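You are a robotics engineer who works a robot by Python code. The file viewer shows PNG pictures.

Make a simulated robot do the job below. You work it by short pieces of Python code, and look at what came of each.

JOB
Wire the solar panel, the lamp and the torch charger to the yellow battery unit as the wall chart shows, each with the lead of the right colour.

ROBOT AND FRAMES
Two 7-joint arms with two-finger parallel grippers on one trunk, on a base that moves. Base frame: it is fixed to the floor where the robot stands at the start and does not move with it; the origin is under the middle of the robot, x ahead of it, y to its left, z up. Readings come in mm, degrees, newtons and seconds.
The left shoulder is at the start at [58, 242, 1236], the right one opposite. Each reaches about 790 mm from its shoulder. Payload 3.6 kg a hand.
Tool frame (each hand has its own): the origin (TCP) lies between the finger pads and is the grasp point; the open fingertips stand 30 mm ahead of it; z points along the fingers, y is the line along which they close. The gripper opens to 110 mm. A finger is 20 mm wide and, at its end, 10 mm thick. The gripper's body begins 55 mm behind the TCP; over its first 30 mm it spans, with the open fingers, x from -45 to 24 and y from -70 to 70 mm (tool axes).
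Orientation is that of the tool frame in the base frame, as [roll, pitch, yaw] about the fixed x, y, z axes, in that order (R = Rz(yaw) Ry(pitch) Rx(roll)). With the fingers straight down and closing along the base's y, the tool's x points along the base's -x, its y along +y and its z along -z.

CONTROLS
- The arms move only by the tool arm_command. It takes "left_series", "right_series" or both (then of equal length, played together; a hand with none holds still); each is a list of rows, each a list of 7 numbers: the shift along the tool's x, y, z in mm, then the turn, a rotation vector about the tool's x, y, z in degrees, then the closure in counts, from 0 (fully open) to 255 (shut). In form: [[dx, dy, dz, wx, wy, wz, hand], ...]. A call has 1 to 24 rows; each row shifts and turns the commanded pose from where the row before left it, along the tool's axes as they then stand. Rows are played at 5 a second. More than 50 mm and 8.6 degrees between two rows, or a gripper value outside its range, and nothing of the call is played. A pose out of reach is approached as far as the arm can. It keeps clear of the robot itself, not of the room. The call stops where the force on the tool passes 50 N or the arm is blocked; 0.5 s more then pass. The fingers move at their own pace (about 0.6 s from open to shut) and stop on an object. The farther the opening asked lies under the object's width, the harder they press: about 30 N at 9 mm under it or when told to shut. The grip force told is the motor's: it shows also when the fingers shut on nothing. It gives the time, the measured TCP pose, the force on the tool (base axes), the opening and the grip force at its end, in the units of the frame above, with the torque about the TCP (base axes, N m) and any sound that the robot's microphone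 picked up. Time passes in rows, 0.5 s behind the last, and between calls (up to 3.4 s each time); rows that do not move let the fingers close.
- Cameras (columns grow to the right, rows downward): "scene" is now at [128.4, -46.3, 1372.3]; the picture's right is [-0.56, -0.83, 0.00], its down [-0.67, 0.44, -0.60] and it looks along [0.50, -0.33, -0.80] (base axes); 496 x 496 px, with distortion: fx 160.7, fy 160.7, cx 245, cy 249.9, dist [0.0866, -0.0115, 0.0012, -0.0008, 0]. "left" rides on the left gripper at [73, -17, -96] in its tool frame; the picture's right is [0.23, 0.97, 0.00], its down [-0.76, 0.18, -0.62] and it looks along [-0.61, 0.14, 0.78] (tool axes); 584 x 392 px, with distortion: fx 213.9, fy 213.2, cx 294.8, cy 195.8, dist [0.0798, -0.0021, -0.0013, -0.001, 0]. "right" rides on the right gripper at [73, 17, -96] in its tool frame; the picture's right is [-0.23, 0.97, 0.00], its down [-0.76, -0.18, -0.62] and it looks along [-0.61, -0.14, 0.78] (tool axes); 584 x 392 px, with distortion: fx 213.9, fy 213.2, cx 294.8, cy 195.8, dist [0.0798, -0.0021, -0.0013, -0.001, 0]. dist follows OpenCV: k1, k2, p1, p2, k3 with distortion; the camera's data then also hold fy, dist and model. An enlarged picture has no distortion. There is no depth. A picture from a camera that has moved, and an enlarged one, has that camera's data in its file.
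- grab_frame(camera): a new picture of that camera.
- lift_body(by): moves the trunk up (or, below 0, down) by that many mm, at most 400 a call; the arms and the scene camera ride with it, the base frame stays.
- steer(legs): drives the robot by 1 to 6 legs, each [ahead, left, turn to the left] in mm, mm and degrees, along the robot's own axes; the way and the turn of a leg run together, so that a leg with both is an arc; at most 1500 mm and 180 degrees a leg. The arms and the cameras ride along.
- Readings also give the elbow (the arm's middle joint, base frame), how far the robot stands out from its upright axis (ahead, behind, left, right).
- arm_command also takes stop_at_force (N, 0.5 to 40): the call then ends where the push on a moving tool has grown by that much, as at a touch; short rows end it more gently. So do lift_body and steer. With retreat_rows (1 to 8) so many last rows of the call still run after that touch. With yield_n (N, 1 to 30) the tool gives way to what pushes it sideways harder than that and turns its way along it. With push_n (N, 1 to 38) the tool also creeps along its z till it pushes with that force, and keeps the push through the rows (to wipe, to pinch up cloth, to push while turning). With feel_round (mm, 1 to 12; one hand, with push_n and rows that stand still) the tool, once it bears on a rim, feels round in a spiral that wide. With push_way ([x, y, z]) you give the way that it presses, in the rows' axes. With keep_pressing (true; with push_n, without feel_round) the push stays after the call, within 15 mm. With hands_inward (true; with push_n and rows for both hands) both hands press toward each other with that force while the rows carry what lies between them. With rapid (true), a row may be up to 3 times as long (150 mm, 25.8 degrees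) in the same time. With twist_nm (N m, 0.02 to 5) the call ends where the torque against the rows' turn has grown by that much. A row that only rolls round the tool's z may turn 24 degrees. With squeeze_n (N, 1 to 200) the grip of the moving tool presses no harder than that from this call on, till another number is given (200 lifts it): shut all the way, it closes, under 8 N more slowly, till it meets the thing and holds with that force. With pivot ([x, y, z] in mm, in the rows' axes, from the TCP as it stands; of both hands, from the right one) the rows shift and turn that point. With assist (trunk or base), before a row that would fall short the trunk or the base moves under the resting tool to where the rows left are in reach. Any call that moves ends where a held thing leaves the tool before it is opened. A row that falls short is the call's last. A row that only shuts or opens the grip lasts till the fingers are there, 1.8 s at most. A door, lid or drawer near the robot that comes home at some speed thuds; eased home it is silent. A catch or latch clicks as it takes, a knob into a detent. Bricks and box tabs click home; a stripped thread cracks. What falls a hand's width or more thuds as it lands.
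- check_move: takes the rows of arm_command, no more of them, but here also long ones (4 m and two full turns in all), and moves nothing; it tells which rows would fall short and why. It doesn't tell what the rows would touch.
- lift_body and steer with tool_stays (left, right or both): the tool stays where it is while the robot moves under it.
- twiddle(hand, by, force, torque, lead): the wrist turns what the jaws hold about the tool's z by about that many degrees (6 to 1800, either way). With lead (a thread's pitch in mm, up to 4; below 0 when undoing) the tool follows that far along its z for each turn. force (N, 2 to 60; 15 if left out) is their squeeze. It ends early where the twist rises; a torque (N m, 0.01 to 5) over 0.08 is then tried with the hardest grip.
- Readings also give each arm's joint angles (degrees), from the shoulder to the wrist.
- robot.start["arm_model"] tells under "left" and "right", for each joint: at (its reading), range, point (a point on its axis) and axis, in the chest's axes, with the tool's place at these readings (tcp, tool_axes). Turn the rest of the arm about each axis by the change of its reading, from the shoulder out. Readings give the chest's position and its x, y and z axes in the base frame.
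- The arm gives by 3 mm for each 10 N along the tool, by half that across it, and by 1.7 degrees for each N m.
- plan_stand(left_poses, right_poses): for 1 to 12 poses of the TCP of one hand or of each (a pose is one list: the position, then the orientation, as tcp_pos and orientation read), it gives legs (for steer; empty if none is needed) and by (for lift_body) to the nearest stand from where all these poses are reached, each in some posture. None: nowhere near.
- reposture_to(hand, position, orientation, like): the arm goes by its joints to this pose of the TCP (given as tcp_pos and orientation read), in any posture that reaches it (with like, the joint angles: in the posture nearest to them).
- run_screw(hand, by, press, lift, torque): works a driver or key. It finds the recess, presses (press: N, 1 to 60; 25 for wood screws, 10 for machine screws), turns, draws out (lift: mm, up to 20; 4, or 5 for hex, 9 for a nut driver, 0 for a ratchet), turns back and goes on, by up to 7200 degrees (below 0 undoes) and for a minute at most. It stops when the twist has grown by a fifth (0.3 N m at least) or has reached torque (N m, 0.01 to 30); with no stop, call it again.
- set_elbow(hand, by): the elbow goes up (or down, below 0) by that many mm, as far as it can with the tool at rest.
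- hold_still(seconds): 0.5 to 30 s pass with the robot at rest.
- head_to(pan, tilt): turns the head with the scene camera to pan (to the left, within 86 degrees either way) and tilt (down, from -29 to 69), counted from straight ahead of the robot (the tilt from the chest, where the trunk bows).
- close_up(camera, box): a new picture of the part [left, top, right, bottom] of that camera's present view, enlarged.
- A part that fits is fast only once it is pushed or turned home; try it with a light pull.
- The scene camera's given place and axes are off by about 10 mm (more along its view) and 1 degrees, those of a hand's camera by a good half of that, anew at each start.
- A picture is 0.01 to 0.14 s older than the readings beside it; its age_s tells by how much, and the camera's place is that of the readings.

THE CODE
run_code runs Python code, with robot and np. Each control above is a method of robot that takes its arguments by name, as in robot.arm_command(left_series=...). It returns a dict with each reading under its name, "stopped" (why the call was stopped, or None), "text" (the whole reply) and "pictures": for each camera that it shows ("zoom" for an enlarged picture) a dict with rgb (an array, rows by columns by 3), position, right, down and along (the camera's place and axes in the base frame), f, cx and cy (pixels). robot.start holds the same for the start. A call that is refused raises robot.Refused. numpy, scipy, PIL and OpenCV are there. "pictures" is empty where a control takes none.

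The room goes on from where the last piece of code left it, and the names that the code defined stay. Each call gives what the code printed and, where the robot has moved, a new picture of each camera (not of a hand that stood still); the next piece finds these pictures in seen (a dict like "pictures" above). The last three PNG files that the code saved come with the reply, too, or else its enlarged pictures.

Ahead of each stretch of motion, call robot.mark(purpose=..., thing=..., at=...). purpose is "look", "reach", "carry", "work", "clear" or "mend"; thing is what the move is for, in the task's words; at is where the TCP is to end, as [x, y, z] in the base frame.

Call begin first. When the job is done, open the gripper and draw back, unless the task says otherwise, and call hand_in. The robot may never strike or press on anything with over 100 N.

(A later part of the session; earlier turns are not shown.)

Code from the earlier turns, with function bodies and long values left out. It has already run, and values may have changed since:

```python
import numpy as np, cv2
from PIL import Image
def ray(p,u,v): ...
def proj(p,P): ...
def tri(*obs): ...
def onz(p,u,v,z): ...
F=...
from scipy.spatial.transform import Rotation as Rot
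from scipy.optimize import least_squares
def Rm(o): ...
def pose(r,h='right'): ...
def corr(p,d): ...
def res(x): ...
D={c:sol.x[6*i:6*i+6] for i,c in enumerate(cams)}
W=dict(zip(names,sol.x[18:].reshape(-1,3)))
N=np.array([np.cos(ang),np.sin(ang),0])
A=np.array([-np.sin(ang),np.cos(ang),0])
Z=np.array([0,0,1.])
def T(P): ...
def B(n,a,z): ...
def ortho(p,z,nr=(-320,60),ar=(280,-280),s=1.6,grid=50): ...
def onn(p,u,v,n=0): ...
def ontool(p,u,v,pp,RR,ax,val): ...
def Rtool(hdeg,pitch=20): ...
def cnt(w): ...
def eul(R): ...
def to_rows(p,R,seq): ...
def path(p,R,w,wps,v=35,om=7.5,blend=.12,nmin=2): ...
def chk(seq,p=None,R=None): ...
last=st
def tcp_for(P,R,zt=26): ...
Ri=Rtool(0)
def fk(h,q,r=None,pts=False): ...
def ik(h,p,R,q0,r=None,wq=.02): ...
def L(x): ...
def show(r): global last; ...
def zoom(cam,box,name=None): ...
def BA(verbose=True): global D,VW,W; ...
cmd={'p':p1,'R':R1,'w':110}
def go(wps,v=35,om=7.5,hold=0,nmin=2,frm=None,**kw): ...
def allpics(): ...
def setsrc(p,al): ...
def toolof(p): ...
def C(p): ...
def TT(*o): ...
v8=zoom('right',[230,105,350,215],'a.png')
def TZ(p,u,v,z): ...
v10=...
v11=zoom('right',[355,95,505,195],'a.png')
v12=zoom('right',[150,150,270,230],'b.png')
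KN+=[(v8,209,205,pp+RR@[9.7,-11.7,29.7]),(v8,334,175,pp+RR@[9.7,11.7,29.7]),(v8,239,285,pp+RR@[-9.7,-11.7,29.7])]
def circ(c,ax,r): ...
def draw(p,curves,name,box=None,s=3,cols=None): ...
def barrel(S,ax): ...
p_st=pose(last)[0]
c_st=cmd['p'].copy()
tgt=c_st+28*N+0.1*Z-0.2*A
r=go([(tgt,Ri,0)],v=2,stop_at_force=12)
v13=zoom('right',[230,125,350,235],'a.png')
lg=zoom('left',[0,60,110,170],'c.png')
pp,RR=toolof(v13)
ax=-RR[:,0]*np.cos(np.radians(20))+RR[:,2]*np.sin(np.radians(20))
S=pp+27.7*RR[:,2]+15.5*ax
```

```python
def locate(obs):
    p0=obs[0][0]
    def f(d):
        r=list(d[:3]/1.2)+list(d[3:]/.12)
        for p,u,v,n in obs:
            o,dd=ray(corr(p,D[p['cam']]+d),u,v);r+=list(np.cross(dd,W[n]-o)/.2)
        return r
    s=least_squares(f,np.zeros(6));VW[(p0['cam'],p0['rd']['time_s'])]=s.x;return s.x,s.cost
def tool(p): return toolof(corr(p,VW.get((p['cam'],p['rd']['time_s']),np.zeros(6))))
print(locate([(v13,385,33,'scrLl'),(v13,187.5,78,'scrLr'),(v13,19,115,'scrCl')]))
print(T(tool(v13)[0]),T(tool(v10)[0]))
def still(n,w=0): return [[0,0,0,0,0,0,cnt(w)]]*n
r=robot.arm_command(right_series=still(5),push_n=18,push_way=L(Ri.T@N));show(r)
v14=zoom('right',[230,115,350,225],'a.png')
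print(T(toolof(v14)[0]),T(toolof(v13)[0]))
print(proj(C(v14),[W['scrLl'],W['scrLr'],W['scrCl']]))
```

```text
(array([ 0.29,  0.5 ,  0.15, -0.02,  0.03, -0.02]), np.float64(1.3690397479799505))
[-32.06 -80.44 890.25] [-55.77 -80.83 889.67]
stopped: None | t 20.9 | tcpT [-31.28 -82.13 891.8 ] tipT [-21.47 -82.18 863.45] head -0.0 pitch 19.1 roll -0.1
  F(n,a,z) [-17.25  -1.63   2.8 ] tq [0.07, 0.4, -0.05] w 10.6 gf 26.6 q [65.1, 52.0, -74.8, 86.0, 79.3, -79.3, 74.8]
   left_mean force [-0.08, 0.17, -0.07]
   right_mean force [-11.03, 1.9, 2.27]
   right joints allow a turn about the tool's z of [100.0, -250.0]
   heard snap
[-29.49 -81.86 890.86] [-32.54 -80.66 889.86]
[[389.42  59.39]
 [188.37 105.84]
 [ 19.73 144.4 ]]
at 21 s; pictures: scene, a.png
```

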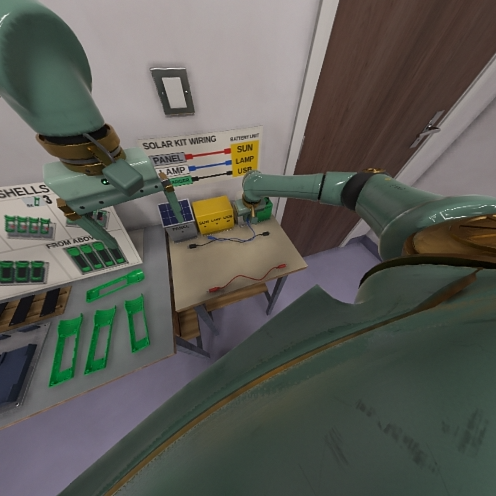

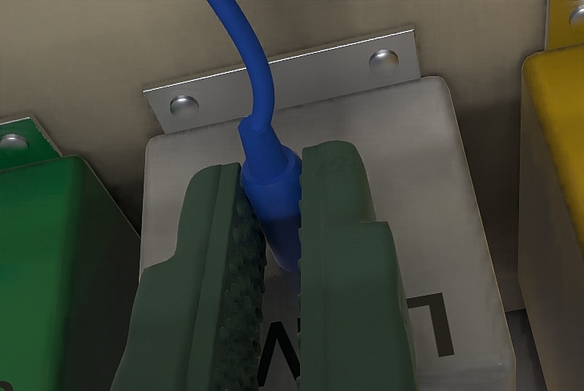

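```python
print(locate([(v14,384,61,'scrLl'),(v14,184,106,'scrLr'),(v14,13,144,'scrCl')]));print(T(tool(v14)[0]))
robot.mark(purpose='work',thing='blue plug in the lamp socket, light pull check',at=L(pose(last)[0]))
r=robot.arm_command(right_series=still(3),push_n=3,push_way=L(-Ri.T@N));show(r)
v15=zoom('right',[230,115,350,225],'a.png')
print(T(toolof(v15)[0]))
```

```text
(array([ 1.02, -0.23,  0.38, -0.  ,  0.08, -0.09]), np.float64(3.0501937019524714))
[-29.03 -80.72 890.55]
stopped: None | t 21.7 | tcpT [-30.03 -81.38 890.2 ] tipT [-19.57 -81.46 862.08] head -0.1 pitch 20.4 roll -0.1
  F(n,a,z) [ 6.97 -0.55  0.5 ] tq [-0.08, -0.19, -0.05] w 10.6 gf 26.9 q [64.4, 53.1, -74.7, 88.5, 77.0, -78.5, 76.7]
   left_mean force [-0.08, 0.07, -0.32]
   right_mean force [-2.7, -0.01, 1.01]
   right joints allow a turn about the tool's z of [100.0, -250.0]
[-29.4  -81.2  890.61]
at 22 s; pictures: scene, left, a.png
```

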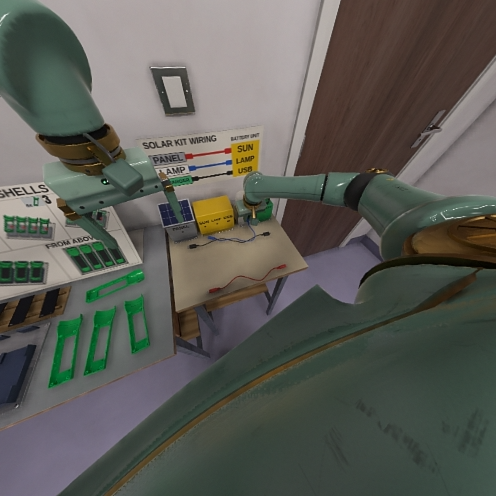

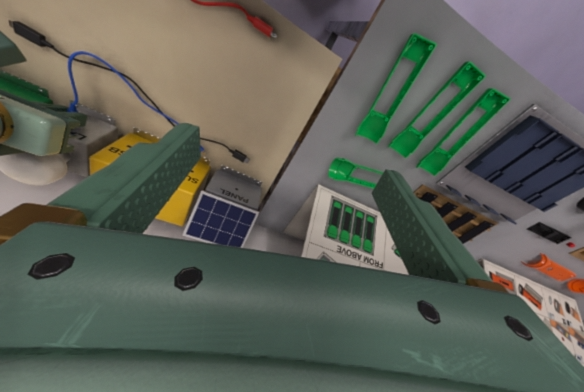

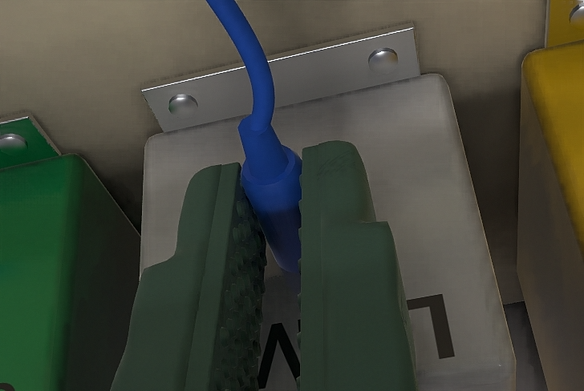

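```python
sc=zoom('scene',[165,195,285,315],'a.png')
im=ortho(C(sc),826,nr=(-200,20),ar=(260,-200),s=2.2);Image.fromarray(im).save('b.png')
sa=zoom('scene',[180,220,230,270],'c.png')
```

```text
at 22 s; pictures: a.png, b.png, c.png
```

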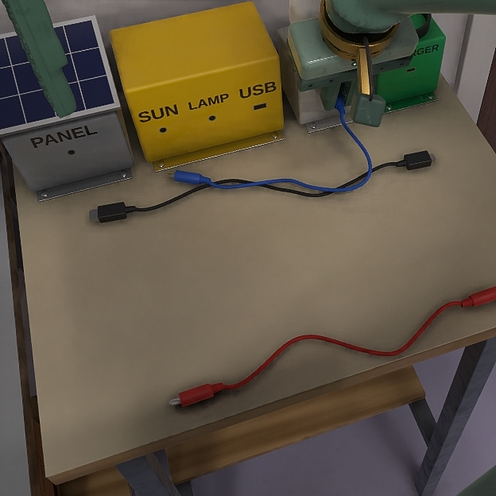

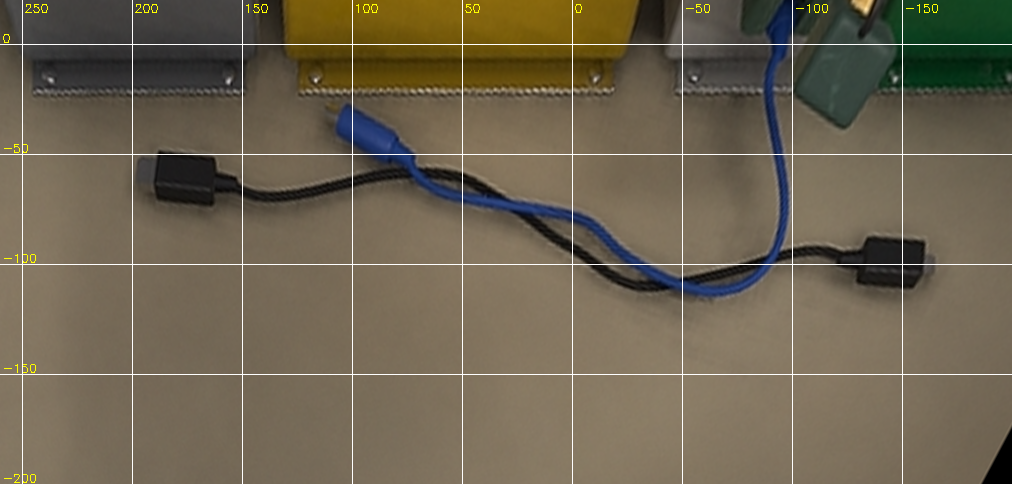

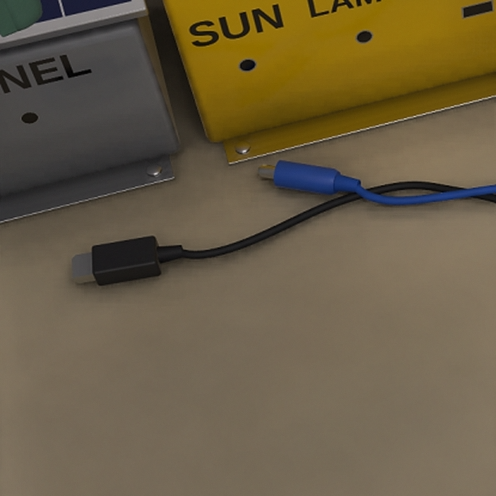

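```python
def tipw(n,a,z,R,w): return (B(n,a,z)-30*R[:,2],R,w)
pm,Rm_=pose(last);cmd.update(p=pm-1.0*N,R=Ri,w=0)
RA=Rtool(88,12)
wps=[tipw(-48,-78,900,Rtool(3,19),50),tipw(-88,40,910,Rtool(45,16),80),tipw(-89,172,885,RA,86)]
print(chk(wps+[tipw(-89,172,823,RA,86),tipw(-160,130,840,Rtool(75,12),0),tipw(-60,0,862,Rtool(0,12),0),tipw(-20,0,862,Rtool(0,12),0)]))
def release(wps,w=36,**kw):
    p,R=cmd['p'],cmd['R']
    seq=[(p,R,w)]+path(p,R,w,wps,**kw);rows=to_rows(p,R,seq);assert len(rows)<=24
    r=robot.arm_command(right_series=rows);cmd.update(p=seq[-1][0],R=seq[-1][1],w=seq[-1][2]);show(r)
    pm,Rm_=pose(r);print('  rows',len(rows),'meas-cmd',T(pm)-T(cmd['p']),np.degrees(Rot.from_matrix(cmd['R'].T@Rm_).as_rotvec()))
    return r
robot.mark(purpose='clear',thing='blue plug in the lamp',at=L(wps[0][0]))
r=release(wps[:1],v=25)
if not r['stopped']:
    robot.mark(purpose='reach',thing='black lead, big USB plug',at=L(tipw(-89,172,823,RA,86)[0]))
    r=go(wps[1:],v=35)
    u1=zoom('right',[160,70,340,190],'a.png')
    sc=zoom('scene',[165,180,285,300],'b.png')
    sl=zoom('scene',[228,198,268,238],'c.png')
```

```text
every row is in reach
stopped: None | t 24.1 | tcpT [-61.51 -77.24 928.1 ] tipT [-51.71 -76.78 899.75] head 3.0 pitch 19.1 roll -0.1
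  F(n,a,z) [ 0.68  0.18 -0.4 ] tq [-0.04, 0.0, 0.02] w 49.9 gf 0.2 q [66.7, 58.2, -74.1, 99.3, 82.5, -85.2, 79.8]
   right joints allow a turn about the tool's z of [90.0, -250.0]
  rows 4 meas-cmd [-3.76  1.27 -0.27] [ 0.1 -0.1  0. ]
stopped: None | t 27.2 | tcpT [-94.95 166.45 915.7 ] tipT [-94.67 172.69 886.36] head 87.9 pitch 12.0 roll -0.1
  F(n,a,z) [-0.09 -0.85  0.6 ] tq [0.0, -0.07, -0.01] w 86.6 gf 0.0 q [71.6, 22.6, -74.8, 74.0, 99.7, -92.8, 2.6]
   right joints allow a turn about the tool's z of [170.0, -170.0]
  rows 13 meas-cmd [-5.73  0.69  1.36] [0.12 0.   0.1 ]
at 27 s; pictures: scene, right, a.png, b.png, c.png
```

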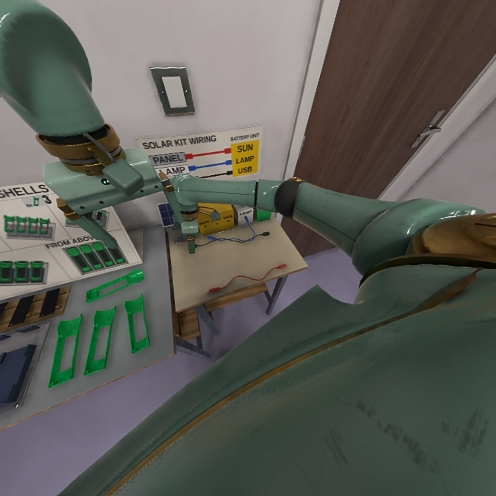

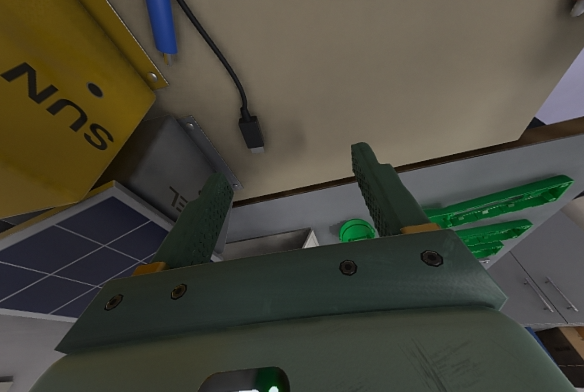

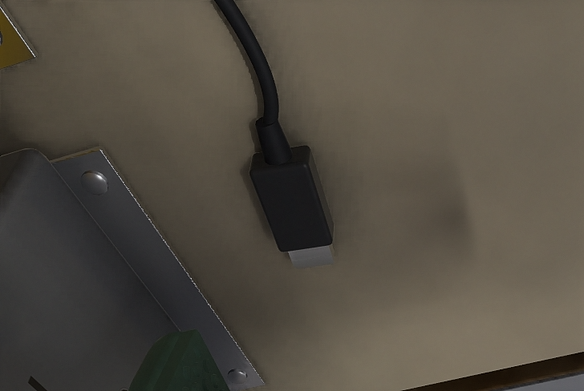

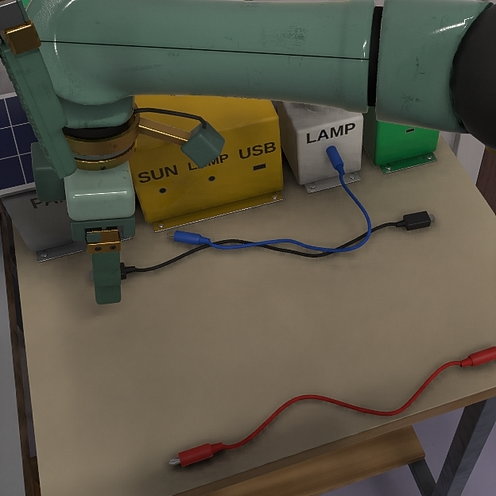

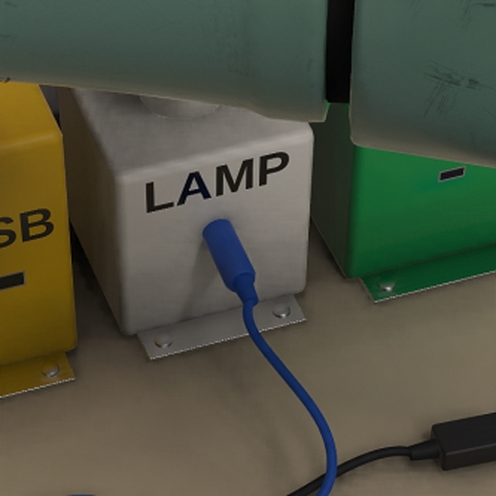

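```python
u2=zoom('right',[70,10,210,110],'a.png')
u3=zoom('right',[210,100,300,160])
im=(255*(u3['rgb']/255.)**.55).astype(np.uint8);Image.fromarray(im).resize((1168,784),Image.BICUBIC).save('b.png')
for v in (u1,u2):
    print('--')
    for n in W:
        uv=proj(C(v),W[n])[0]
        if 0<uv[0]<584 and 0<uv[1]<392: print(n,uv)
print(T(toolof(u1)[0]))
```

```text
--
scrPl [243.2  378.74]
scrPr [100.84 182.97]
--
sun [123.84 319.76]
scrBl [333.75 259.57]
[-93.59 166.87 914.55]
at 27 s; pictures: a.png, b.png
```

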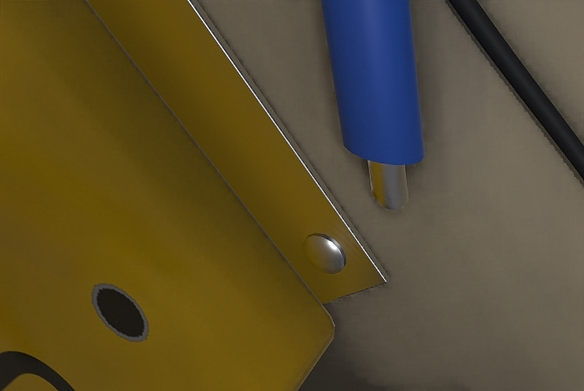

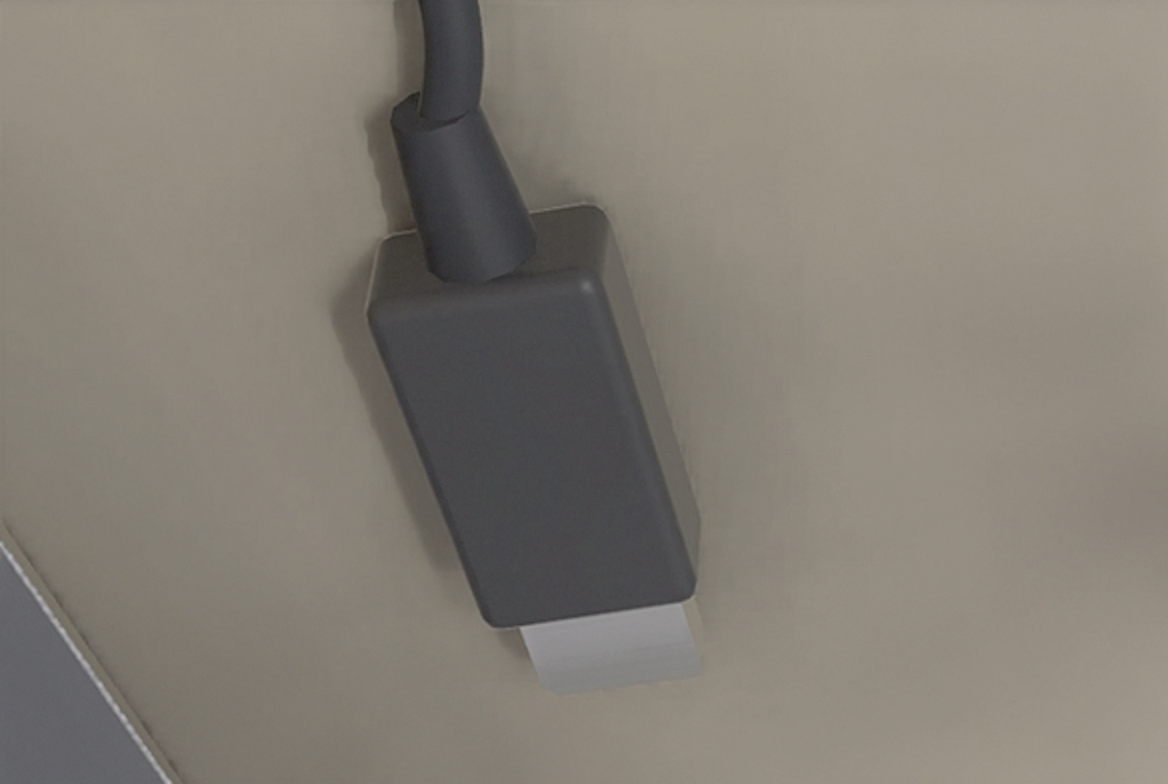

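```python
F['sun'].append((u2,120.3,312.5));F['scrBl'].append((u2,325,253));F['scrPr'].append((u1,93.5,182));F['scrPl'].append((u1,237,377))
F['scrLl'].append((v13,385,33));F['scrLr'].append((v13,187.5,78));F['scrCl'].append((v13,19,115))
BA()
def boxc(S,ax,up,l0,l1,w,h):
    sd=np.cross(up,ax);c=lambda l,a,b:S+ax*l+sd*a*w/2+up*b*h/2
    loops=[np.array([c(l,a,b) for a,b in [(1,1),(1,-1),(-1,-1),(-1,1),(1,1)]]) for l in (l0,l1)]
    return loops+[np.array([c(l0,a,b),c(l1,a,b)]) for a in (1,-1) for b in (1,-1)]
obs=[((0,1,1),(486,630)),((0,-1,1),(697,599)),((-1,1,1),(365,317)),((-1,-1,1),(593,282)),((-1,-1,-1),(603,201)),((-1,1,-1),(381,234)),((0,-1,-1),(703,522))]
def fA(x):
    n,a,hd,l,w,h=x;ax=np.cos(np.radians(hd))*N+np.sin(np.radians(hd))*A;sd=np.cross(Z,ax);S=B(n,a,820+h/2)
    return np.concatenate([proj(C(u3),S+ax*l*i+sd*j*w/2+Z*k*h/2)[0]-(np.array(uv)/2-.25) for (i,j,k),uv in obs])
s=least_squares(fA,[-60,188,88,26,16,9]);print(s.x,s.fun)
zc=820+s.x[5]/2
print([TZ(u3,u/2,v/2,zc+2.25) for u,v in [(545,696),(703,672),(520,626),(682,603)]])
```

```text
cost 38.517574808309334
scene [ 0.67  8.36  0.49 -0.49  0.61  0.51] [2.86 2.25 1.39 0.22 0.25 0.15]
right [ 4.68 -2.97 -5.4  -0.3  -0.01  0.27] [0.53 0.65 0.59 0.1  0.12 0.11]
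left [ 0.45  1.39 12.53  0.39 -0.15 -0.74] [1.03 1.   1.44 0.19 0.19 0.14]
('left', 0.0) [-0.03 -0.07  0.    0.01 -0.01 -0.02]
('right', 0.0) [ 0.02  0.34 -0.04 -0.11 -0.01  0.04]
('right', 2.4) [ 0.01 -0.34  0.13  0.07 -0.01  0.01]
('right', 5.2) [ 0.12  0.03 -0.16  0.01  0.01 -0.  ]
('right', 15.9) [-0.52 -0.37 -0.09  0.04 -0.06 -0.01]
('right', 19.6) [ 0.08  0.23  0.1  -0.02  0.01 -0.01]
('right', 27.2) [ 0.15  0.33 -0.07 -0.01  0.04 -0.02]
('scene', 0.0) [-0.04  0.1   0.06 -0.02 -0.01  0.01]
panel [ -6.1  196.74 866.45]
sun [ -4.1  103.97 863.59]
blamp [ -4.6   52.14 864.34]
usb [ -4.27   0.09 864.01]
lamp [ -3.9  -81.12 863.84]
chg [  -4.79 -175.04  864.19]
scrLl [-11.48 -57.04 821.73]
scrLr [ -11.31 -105.3   821.8 ]
scrCl [ -11.39 -149.22  821.8 ]
scrBl [-11.69 115.87 821.79]
scrBr [-11.53 -12.1  821.83]
scrPl [-11.24 238.18 821.74]
scrPr [-11.61 155.48 821.78]
scrCr [ -11.39 -201.1   821.77]
flCl [ -18.03 -141.47  820.87]
flCr [ -18.26 -208.37  820.86]
[-59.44 187.74  83.    25.85 -15.34   9.51] [ 0.69  0.75 -0.67  0.71 -0.3  -0.31  0.82 -1.09  0.41 -0.13 -0.06  1.32
 -0.98 -1.2 ]
[array([-52.35, 195.37, 827.01]), array([-64.37, 196.78, 827.01]), array([-53.26, 188.85, 827.01]), array([-65.23, 190.42, 827.01])]
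at 27 s; pictures: none, as the robot has not moved
```

```python
cmd.update(p=tool(u1)[0]);print(T(cmd['p']))
RA=Rtool(87,12)
robot.mark(purpose='reach',thing='black lead, big USB plug',at=L(tipw(-88,174.5,823,RA,84)[0]))
r=go([tipw(-88,174.5,850,RA,84),tipw(-88,174.5,823,RA,84)],v=16)
u4=zoom('right',[180,100,360,220],'b.png');print(T(toolof(u4)[0]+30*toolof(u4)[1][:,2]))
if not r['stopped'] and abs(r['right_ft_force'][2])<3:
    r=go([tipw(-88,174.5,823,RA,23)],nmin=5)
    u5=zoom('right',[230,115,350,225],'a.png')
    sc=zoom('scene',[165,215,235,285],'c.png')
```

```text
[-93.76 167.09 914.87]
stopped: None | t 28.8 | tcpT [-87.87 167.07 851.8 ] tipT [-87.64 173.25 822.44] head 86.9 pitch 11.9 roll 0.2
  F(n,a,z) [-0.26 -0.59  1.  ] tq [-0.01, 0.02, 0.0] w 83.5 gf 0.1 q [66.2, 18.7, -74.7, 64.2, 93.2, -85.2, -5.3]
   right joints allow a turn about the tool's z of [180.0, -160.0]
  rows 5 meas-cmd [ 0.45 -1.2  -0.54] [-0.18  0.1   0.1 ]
[-86.06 174.42 822.77]
stopped: None | t 31.0 | tcpT [-87.56 167.05 852.  ] tipT [-87.37 173.24 822.65] head 86.9 pitch 11.9 roll 0.3
  F(n,a,z) [ 0.1   0.03 -0.5 ] tq [-0.03, 0.0, -0.01] w 22.9 gf 0.0 q [66.3, 18.5, -74.6, 63.9, 93.4, -85.3, -5.4]
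   left_mean force [-0.1, 0.09, -0.09]
   right_mean force [-0.06, -0.01, -0.05]
   right joints allow a turn about the tool's z of [180.0, -160.0]
  rows 5 meas-cmd [ 0.77 -1.22 -0.34] [-0.26  0.1   0.2 ]
at 31 s; pictures: scene, right, b.png, a.png, c.png
```

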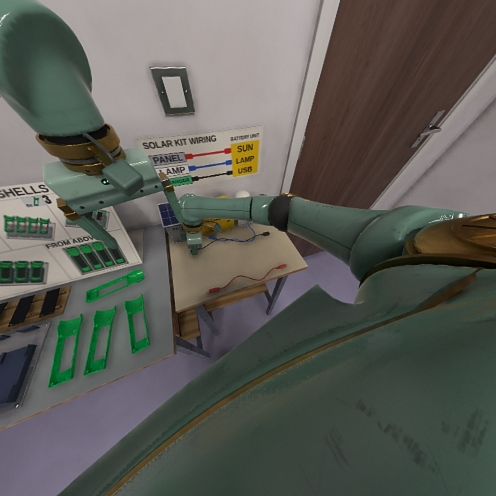

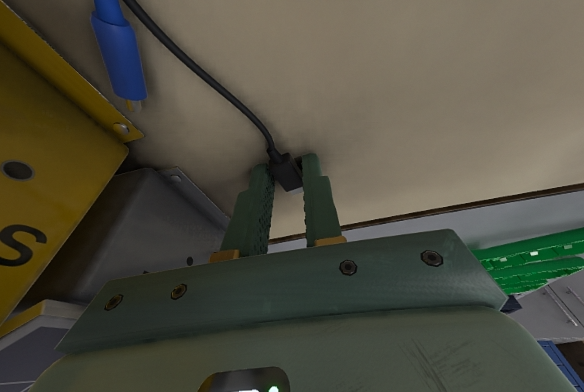

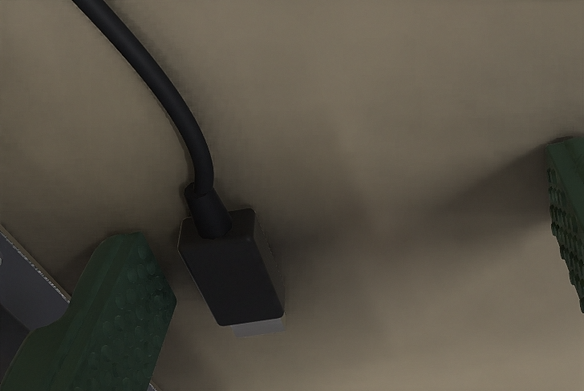

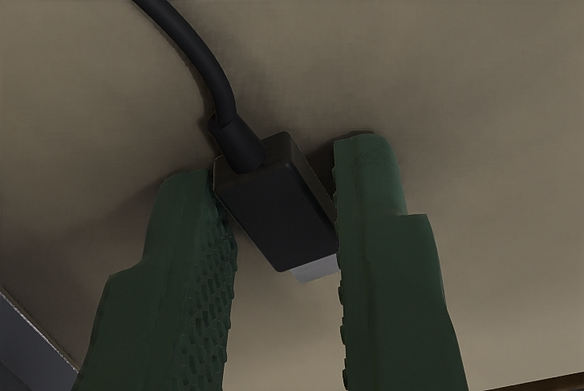

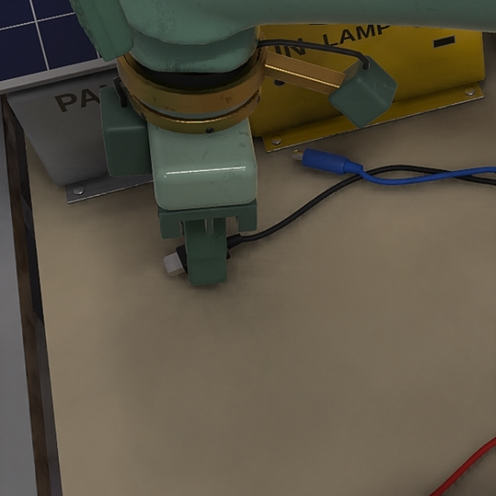

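```python
def hv(hd): return np.cos(np.radians(hd))*N+np.sin(np.radians(hd))*A
def fitbox(p,obs,x0,l=26,w=15.4,h=9.5,sc=1):
    def f(x):
        ax=hv(x[2]);sd=-np.cross(Z,ax);S=B(x[0],x[1],820+h/2)
        return np.concatenate([proj(C(p),S+ax*l*i+sd*j*w/2+Z*k*h/2)[0]-np.array(uv)/sc for (i,j,k),uv in obs])
    s=least_squares(f,x0);return s.x,s.fun
x,e=fitbox(u5,[((0,1,1),(278,273)),((-1,1,1),(212,187)),((-1,-1,1),(287,160)),((-1,-1,-1),(287,130))],[-88,186,100]);print(x,e)
print(T(toolof(u5)[0]+28*toolof(u5)[1][:,2]))
da=float(np.clip((x[1]-15)-174,-4,2));print(da)
RA=Rtool(93,12)
r=go([tipw(-88,174.5+da,823,RA,0)],nmin=2,hold=1)
u6=zoom('right',[230,115,350,225],'a.png')
```

```text
[-87.75 185.32  98.59] [-1.42  0.    0.14  3.65  1.53  0.53 -0.46 -3.91]
[-86.56 172.2  824.75]
-3.6849989706001054
stopped: None | t 31.9 | tcpT [-88.55 164.52 853.2 ] tipT [-88.82 170.64 823.83] head 93.1 pitch 11.8 roll -0.1
  F(n,a,z) [-0.55 -0.25  1.2 ] tq [-0.01, -0.02, 0.01] w 15.0 gf 30.3 q [66.2, 18.5, -74.1, 63.1, 94.5, -86.2, -12.3]
   right joints allow a turn about the tool's z of [180.0, -160.0]
  rows 3 meas-cmd [-0.87 -0.07  0.86] [ 0.08  0.2  -0.1 ]
at 32 s; pictures: scene, right, a.png
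```

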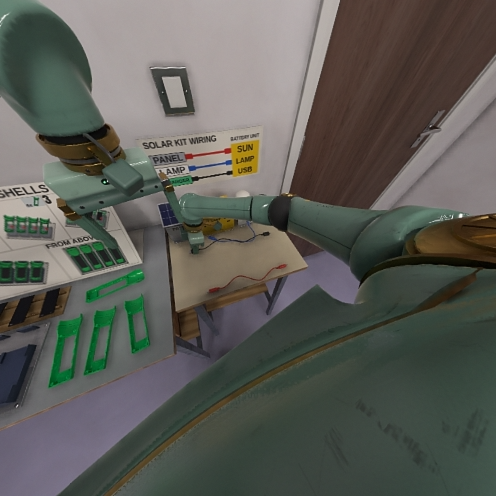

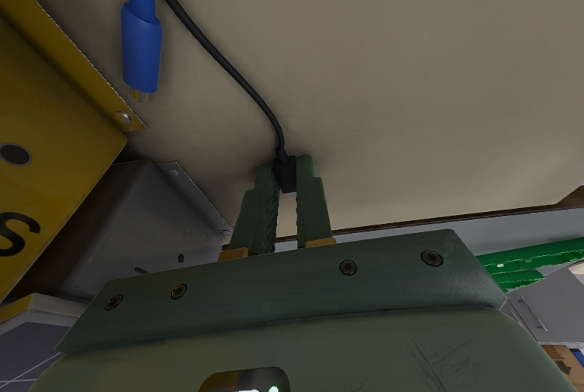

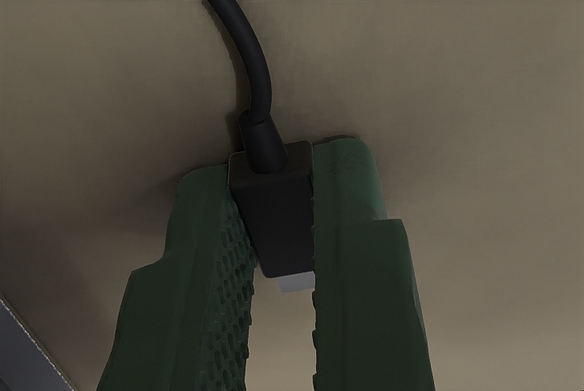

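```python
Ru=Rtool(0,12)
pi_=tcp_for(B(-40,0.1,864),Ru,28.5)
robot.mark(purpose='carry',thing='black lead, big plug to the USB socket',at=L(pi_))
r=go([tipw(-150,152,836,Rtool(88,12),0),tipw(-155,75,856,Rtool(50,12),0),tipw(-100,8,866,Rtool(8,12),0),(pi_,Ru,0)],v=24,om=7)
u7=zoom('right',[230,115,350,225],'a.png')
sc=zoom('scene',[175,175,295,295],'c.png')
lg=zoom('left',[50,85,160,195],'b.png')
```

```text
stopped: None | t 35.9 | tcpT [-46.68  -0.98 892.1 ] tipT [-40.39  -0.96 862.77] head 0.2 pitch 12.1 roll 0.0
  F(n,a,z) [-0.52  0.79 -0.4 ] tq [0.01, -0.02, 0.01] w 15.0 gf 30.1 q [67.6, 41.2, -74.9, 82.8, 86.4, -91.0, 83.4]
   right joints allow a turn about the tool's z of [90.0, -250.0]
  rows 18 meas-cmd [-0.75 -1.08  0.22] [-0.04 -0.1  -0.2 ]
at 36 s; pictures: scene, right, a.png, c.png, b.png
```

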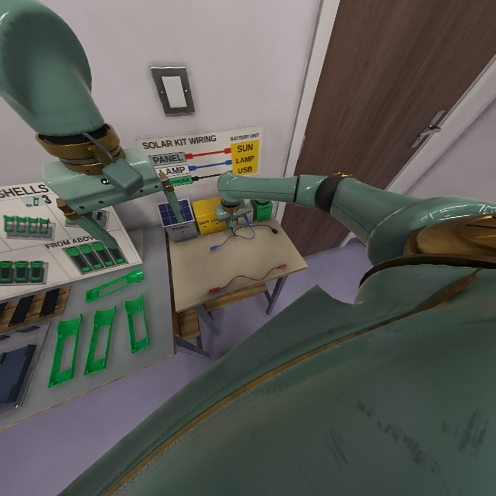

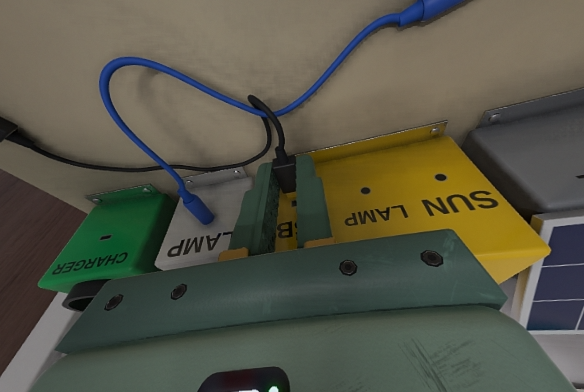

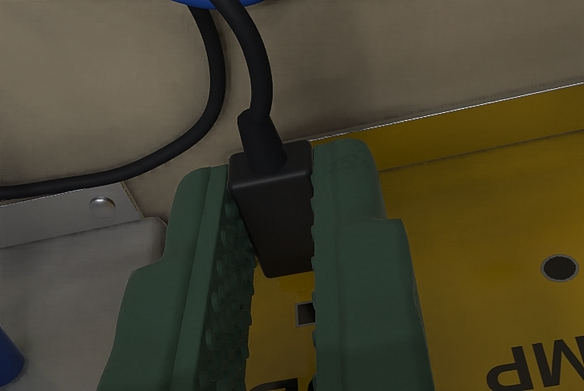

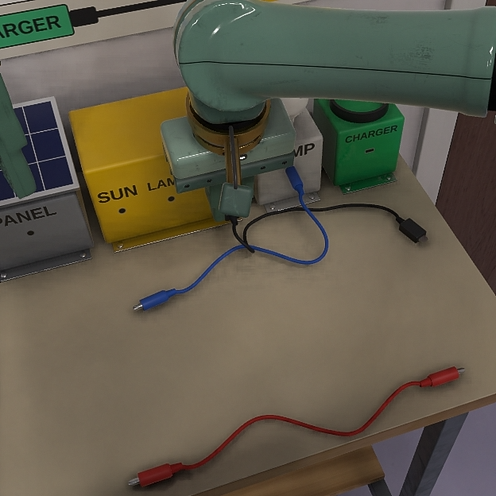

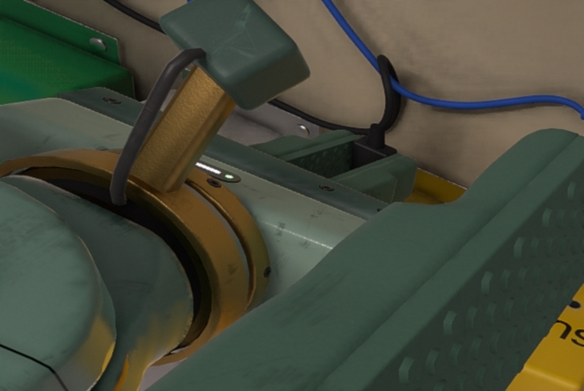

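```python
u8=zoom('right',[340,110,470,200],'b.png')
def blob(p,n,rad=4.6):
    uv=proj(C(p),W[n])[0];im=p['rgb'].astype(float)
    for it in range(3):
        ring=proj(C(p),circ(W[n],N,rad))-proj(C(p),W[n])[0]+uv
        m=np.zeros(im.shape[:2],np.uint8);cv2.fillPoly(m,[np.round(ring).astype(np.int32)],1);m=m>0
        g=im.max(2);th=(np.percentile(g[m],10)+np.percentile(g[m],85))/2
        yy,xx=np.nonzero(m&(g<th));uv=np.array([xx.mean(),yy.mean()])
    return (p,uv[0],uv[1],n)
ob=[blob(u8,'sun'),blob(u8,'blamp'),(u7,102.5,205,'scrLl')];print([o[1:] for o in ob]);print(locate(ob))
pp,RR=tool(u7);print('tool',T(pp),T(toolof(u7)[0]),T(cmd['p']))
def plugpose(p,ahead,zt,pitch,y=0):
    pp,RR=tool(p);t=np.radians(pitch);ax=-RR[:,0]*np.cos(t)+RR[:,2]*np.sin(t);up=-RR[:,0]*np.sin(t)-RR[:,2]*np.cos(t)
    return pp+zt*RR[:,2]+ahead*ax+y*RR[:,1],ax,up
x,e=fitbox(u6,[((0,1,1),(265,279)),((-1,1,1),(227,183)),((-1,1,-1),(230,154)),((-1,-1,-1),(311,140))],[-88,186,93]);print(x,e)
pp6,RR6=toolof(u6);print('shoulder in tool',RR6.T@(B(x[0],x[1],824.75)-pp6),T(pp6+30*RR6[:,2]))
S,ax,up=plugpose(u7,14.5,28.5,12);print('shoulder',T(S),RR.T@(S-pp),'tip',T(S+8.5*ax))
draw(u7,boxc(S,ax,up,-26,0,16,9.5)+boxc(S,ax,up,0,8.5,12,4.5)+boxc(W['usb'],N,Z,0,0,14.6,6.8)[:1],'a.png',(200,100,380,345),s=4)
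```

```text
[(np.float64(446.4104761904762), np.float64(293.3), 'sun'), (np.float64(133.1818181818182), np.float64(349.46861471861473), 'blamp'), (102.5, 205, 'scrLl')]
(array([ 0.78, -0.66,  0.93, -0.01, -0.03, -0.12]), np.float64(3.0271863032058457))
tool [-45.2   -0.91 890.89] [-45.67  -1.59 891.94] [-45.93   0.1  891.88]
[-87.33 186.48  91.26] [-1.5  -1.45  2.2   4.4   0.05 -1.19 -0.97 -2.19]
shoulder in tool [-15.22  -0.89  31.23] [-87.38 171.3  822.82]
shoulder [-24.75  -0.95 863.03] [-14.18   0.    31.51] tip [-16.25  -0.93 863.04]
at 36 s; pictures: b.png, a.png
```

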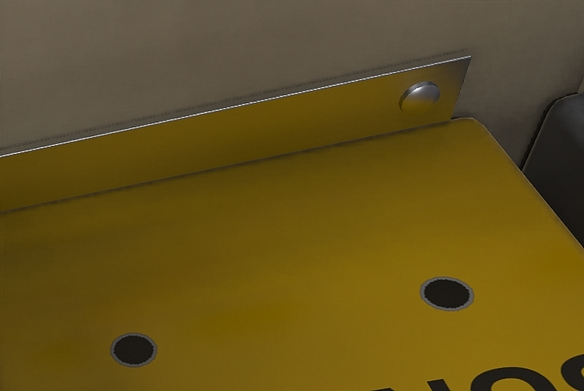

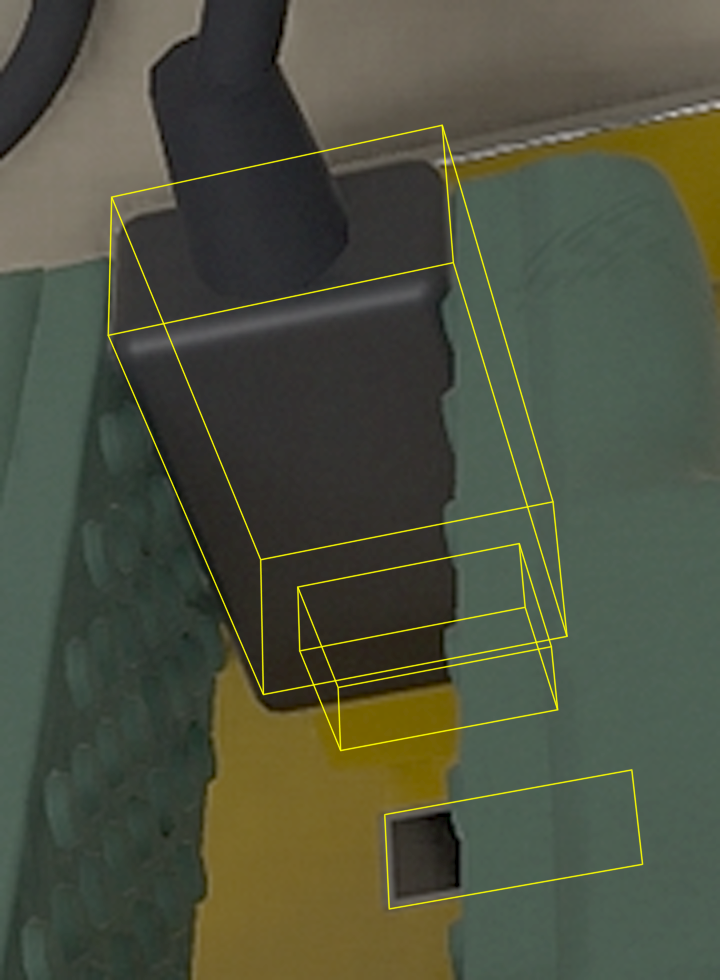

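```python
S,ax,up=plugpose(u7,15.5,28.0,12,-0.5);tip=S+8.5*ax;e=T(W['usb'])-T(tip);print(T(tip),e)
c0=cmd['p'].copy();lat=e[1]*A+e[2]*Z
robot.mark(purpose='work',thing='black plug into the USB socket',at=L(c0+lat+(e[0]+8.5)*N))
r=go([(c0+lat+5*N,Ru,0),(c0+lat+(e[0]+8)*N,Ru,0)],v=2,stop_at_force=8)
u9=zoom('right',[230,115,350,225],'a.png')
S,ax,up=plugpose(u9,15.5,28.0,12,-0.5);print('shoulder',T(S),'tip',T(S+8.5*ax))
draw(u9,boxc(S,ax,up,-26,0,16,9.5)+boxc(S,ax,up,0,8.5,12,4.5)+boxc(W['usb'],N,Z,0,0,14.6,6.8)[:1],'b.png',(200,100,380,345),s=4)
```

```text
[-15.35  -1.43 863.53] [11.09  1.52  0.48]
stopped: stopped in row 11 (right hand): the force on the tool changed by as much as was asked; the commanded pose now lies on the row's line, as far along as the tool got | t 38.7 | tcpT [-30.47   0.28 890.1 ] tipT [-24.44   0.24 860.71] head 0.1 pitch 11.6 roll -0.1
  F(n,a,z) [-3.8  -2.45 -1.1 ] tq [0.02, 0.12, -0.04] w 15.0 gf 30.0 q [68.4, 38.8, -74.3, 77.3, 87.4, -91.0, 80.1]
   right joints allow a turn about the tool's z of [90.0, -250.0]
   stopped in row 11 (right hand) the force on the tool changed by as much as was asked; the commanded pose now lies on the row's line, as far along as the tool got
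  rows 11 meas-cmd [-3.63 -1.34 -2.26] [ 0.08  0.4  -0.1 ]
time_s: 38.7
left_tcp_pos: [412.7, -17.4, 1154.9]
left_orientation: [-180.0, 0.1, -180.0]
left_ft_force: [0.8, -0.4, -0.2]
left_ft_torque: [0.03, 0.0, 0.02]
left_grip_width: 109.9
left_grasp_force: 0.1
left_joint angles: [124.7, 8.6, -103.4, 94.4, -91.2, 96.1, -129.1]
left_elbow: [334.0, 259.7, 1381.0]
right_tcp_pos: [574.4, -276.6, 890.1]
right_orientation: [-179.9, 11.6, 165.4]
right_ft_force: [
shoulder [ -9.39  -0.98 863.93] tip [ -0.89  -0.99 863.85]
at 39 s; pictures: scene, right, a.png, b.png
```

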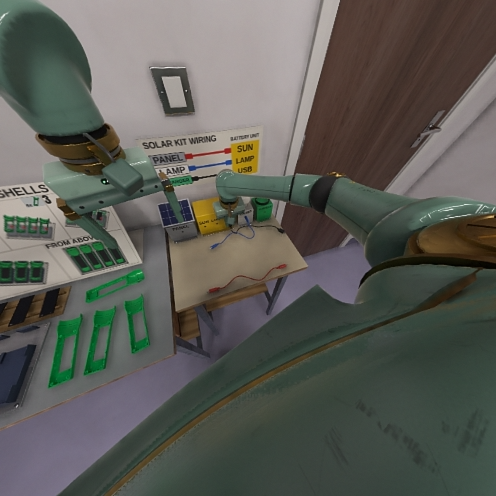

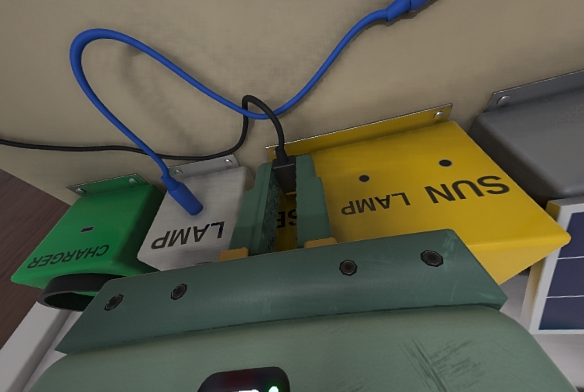

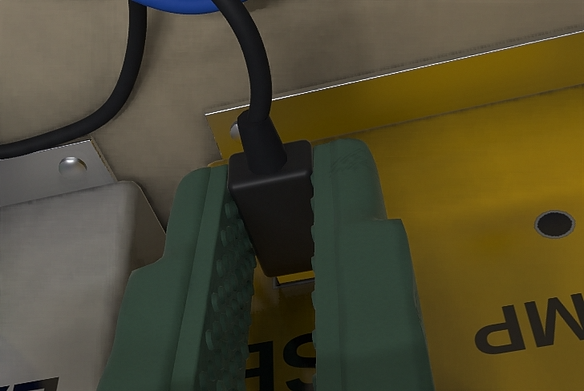

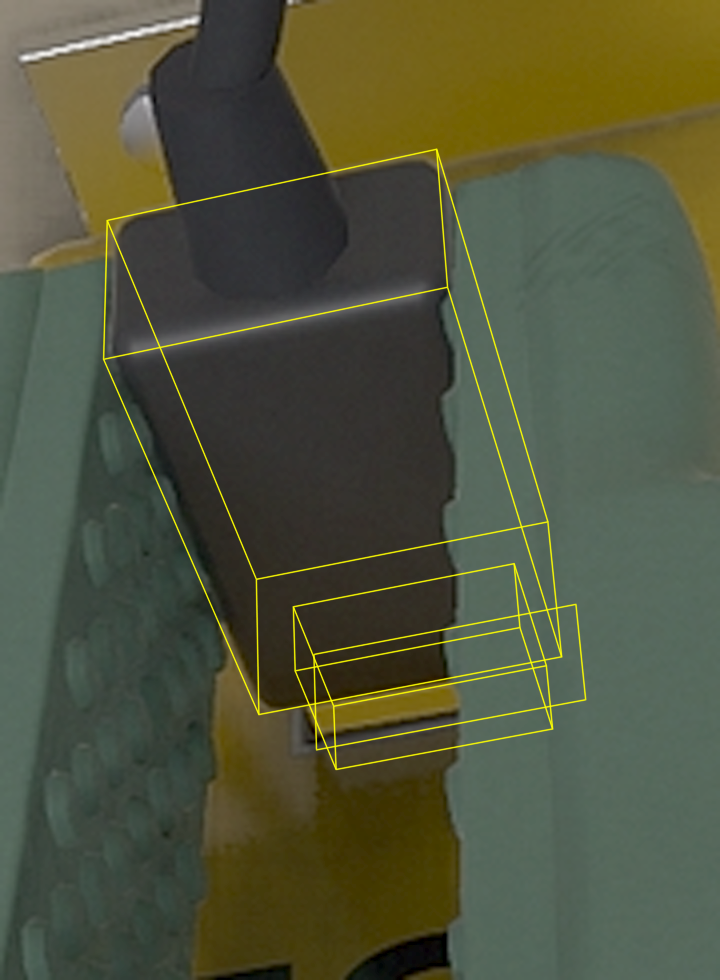

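```python
def press(R,f=18,n=5,par=None):
    r=robot.arm_command(right_series=still(n),push_n=f,push_way=L(R.T@N));show(r)
    z=zoom('right',[230,115,350,225],'a.png')
    if par: S,ax,up=plugpose(z,*par);print('shoulder',T(S))
    return r,z
parA=(15.5,28.0,12,-0.5)
r,u10=press(Ru,par=parA)
```

```text
stopped: None | t 40.5 | tcpT [-26.5    0.91 891.5 ] tipT [-20.52   0.91 862.1 ] head 0.0 pitch 11.5 roll 0.0
  F(n,a,z) [-11.14  -3.23   0.  ] tq [0.02, 0.32, -0.08] w 15.0 gf 29.8 q [68.6, 38.0, -74.0, 75.4, 87.6, -90.7, 78.7]
   left_mean force [-0.09, -0.22, 0.04]
   right_mean force [-10.0, 0.43, -0.6]
   right joints allow a turn about the tool's z of [90.0, -250.0]
   heard snap
shoulder [ -5.69   0.24 864.65]
at 41 s; pictures: scene, right, a.png
```

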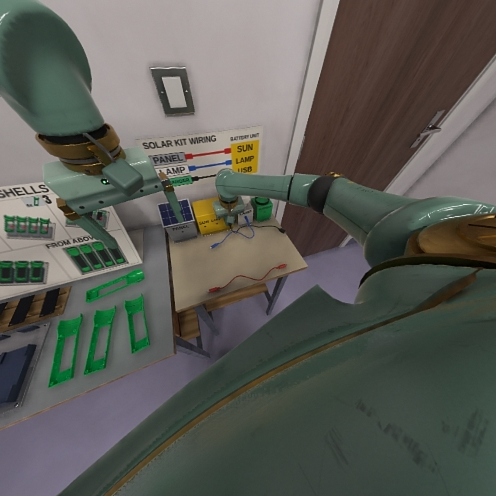

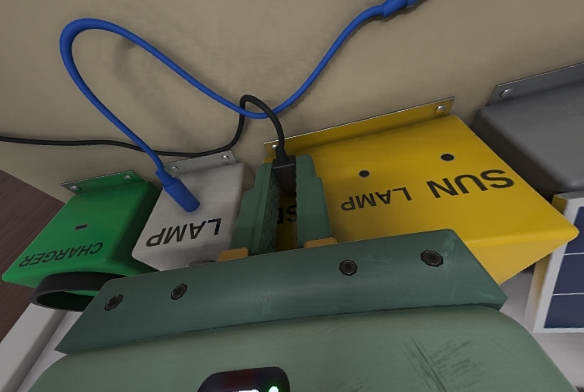

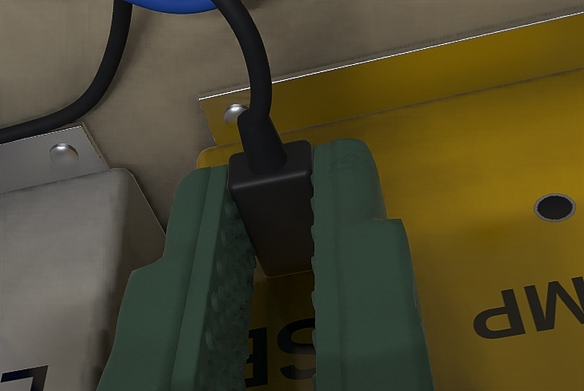

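```python
print(locate([blob(u10,'blamp'),(u10,64,155,'scrLl')]),T(plugpose(u10,*parA)[0]))
def pull(R,d,par=None):
    r=robot.arm_command(right_series=[L(np.r_[R.T@(-N*d/3),0,0,0,255])]*3);show(r)
    z=zoom('right',[230,115,350,225],'a.png')
    if par: S,ax,up=plugpose(z,*par);print('shoulder',T(S))
    return r,z
robot.mark(purpose='work',thing='black plug in the USB socket, light pull check',at=L(pose(last)[0]))
r,u11=pull(Ru,4,parA)
sc=zoom('scene',[185,185,305,305],'c.png')
im=ortho(C(sc),826,nr=(-200,20),ar=(200,-260),s=2.2);Image.fromarray(im).save('b.png')
```

```text
(array([-0.02, -0.07,  0.95, -0.  ,  0.01, -0.  ]), np.float64(0.3660112191277545)) [ -5.01   0.12 864.  ]
stopped: None | t 41.3 | tcpT [-26.62   0.98 891.4 ] tipT [-20.54   0.81 862.02] head -0.2 pitch 11.7 roll -0.3
  F(n,a,z) [ 0.38 -1.04 -0.8 ] tq [-0.03, 0.02, -0.05] w 15.0 gf 30.6 q [68.6, 38.3, -74.1, 76.2, 87.2, -90.8, 79.4]
   right joints allow a turn about the tool's z of [90.0, -250.0]
shoulder [ -3.14  -0.05 864.24]
at 41 s; pictures: scene, a.png, c.png, b.png
```

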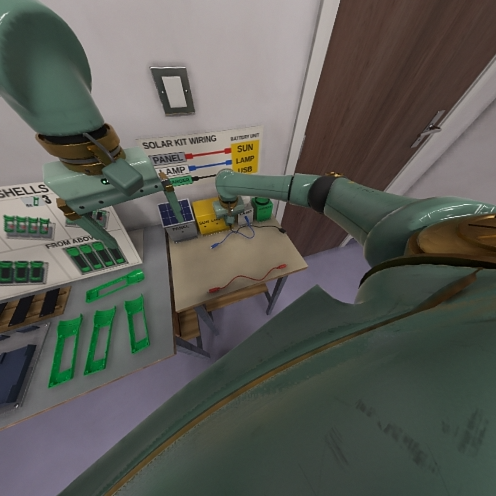

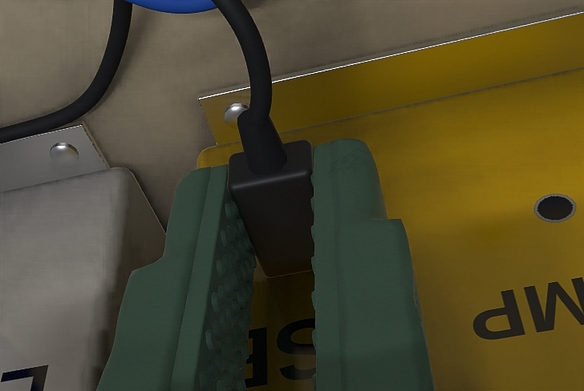

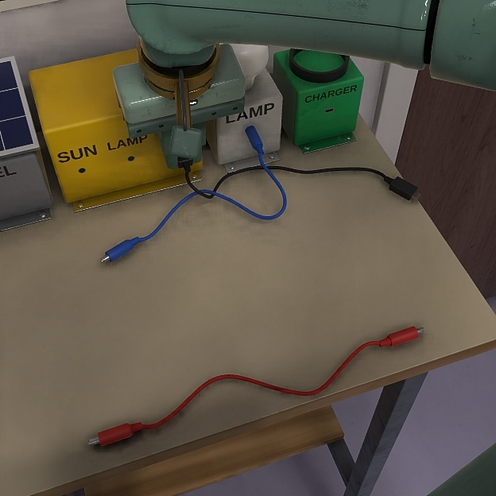

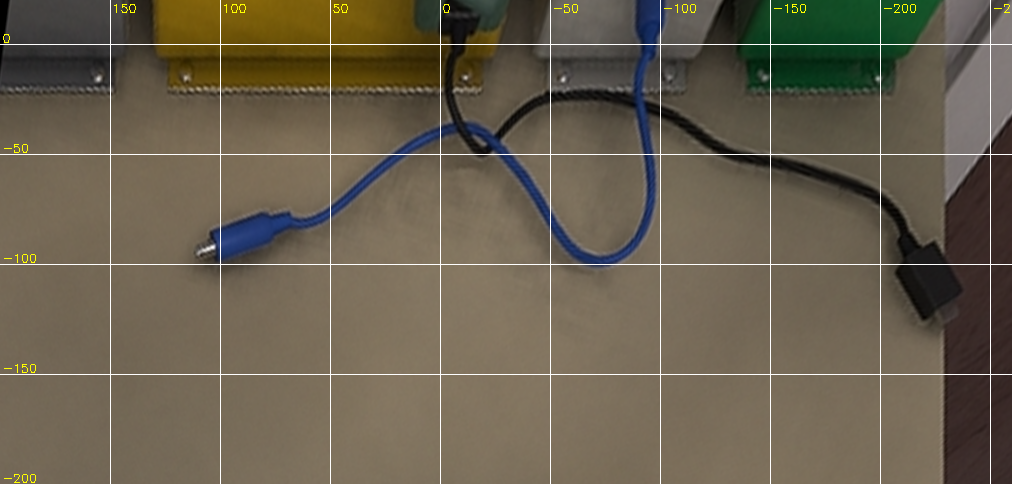

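```python
rr=robot.close_up(camera='scene',box=[262,212,302,252]);e1=rr['pictures']['zoom'];e1['cam']='scene';e1['rd']=last;print(rr.keys(),rr['text'])
Image.fromarray(e1['rgb']).save('a.png')
Image.fromarray(ortho(C(e1),825,nr=(-150,-40),ar=(-150,-270),s=6,grid=20)).save('b.png')
for hd,pt in [(-110,12),(-125,10),(-140,5),(-153,0),(-153,10)]:
    Rq=Rtool(hd,pt)
    print(hd,pt,chk([tipw(-60,-20,910,Ru,40),tipw(-108,-222,880,Rtool(-80,12),40),tipw(-108,-222,860,Rq,40),tipw(-108,-222,823,Rq,40)]))
```

```text
dict_keys(['stopped', 'text', '12.45 times; it has an f, cx and cy of its own', 'pictures']) 12.45 times; it has an f, cx and cy of its own
-110 12 every row is in reach
-125 10 every row is in reach
-140 5 every row is in reach
-153 0 every row is in reach
-153 10 every row is in reach
at 41 s; pictures: scene, a.png, b.png
```

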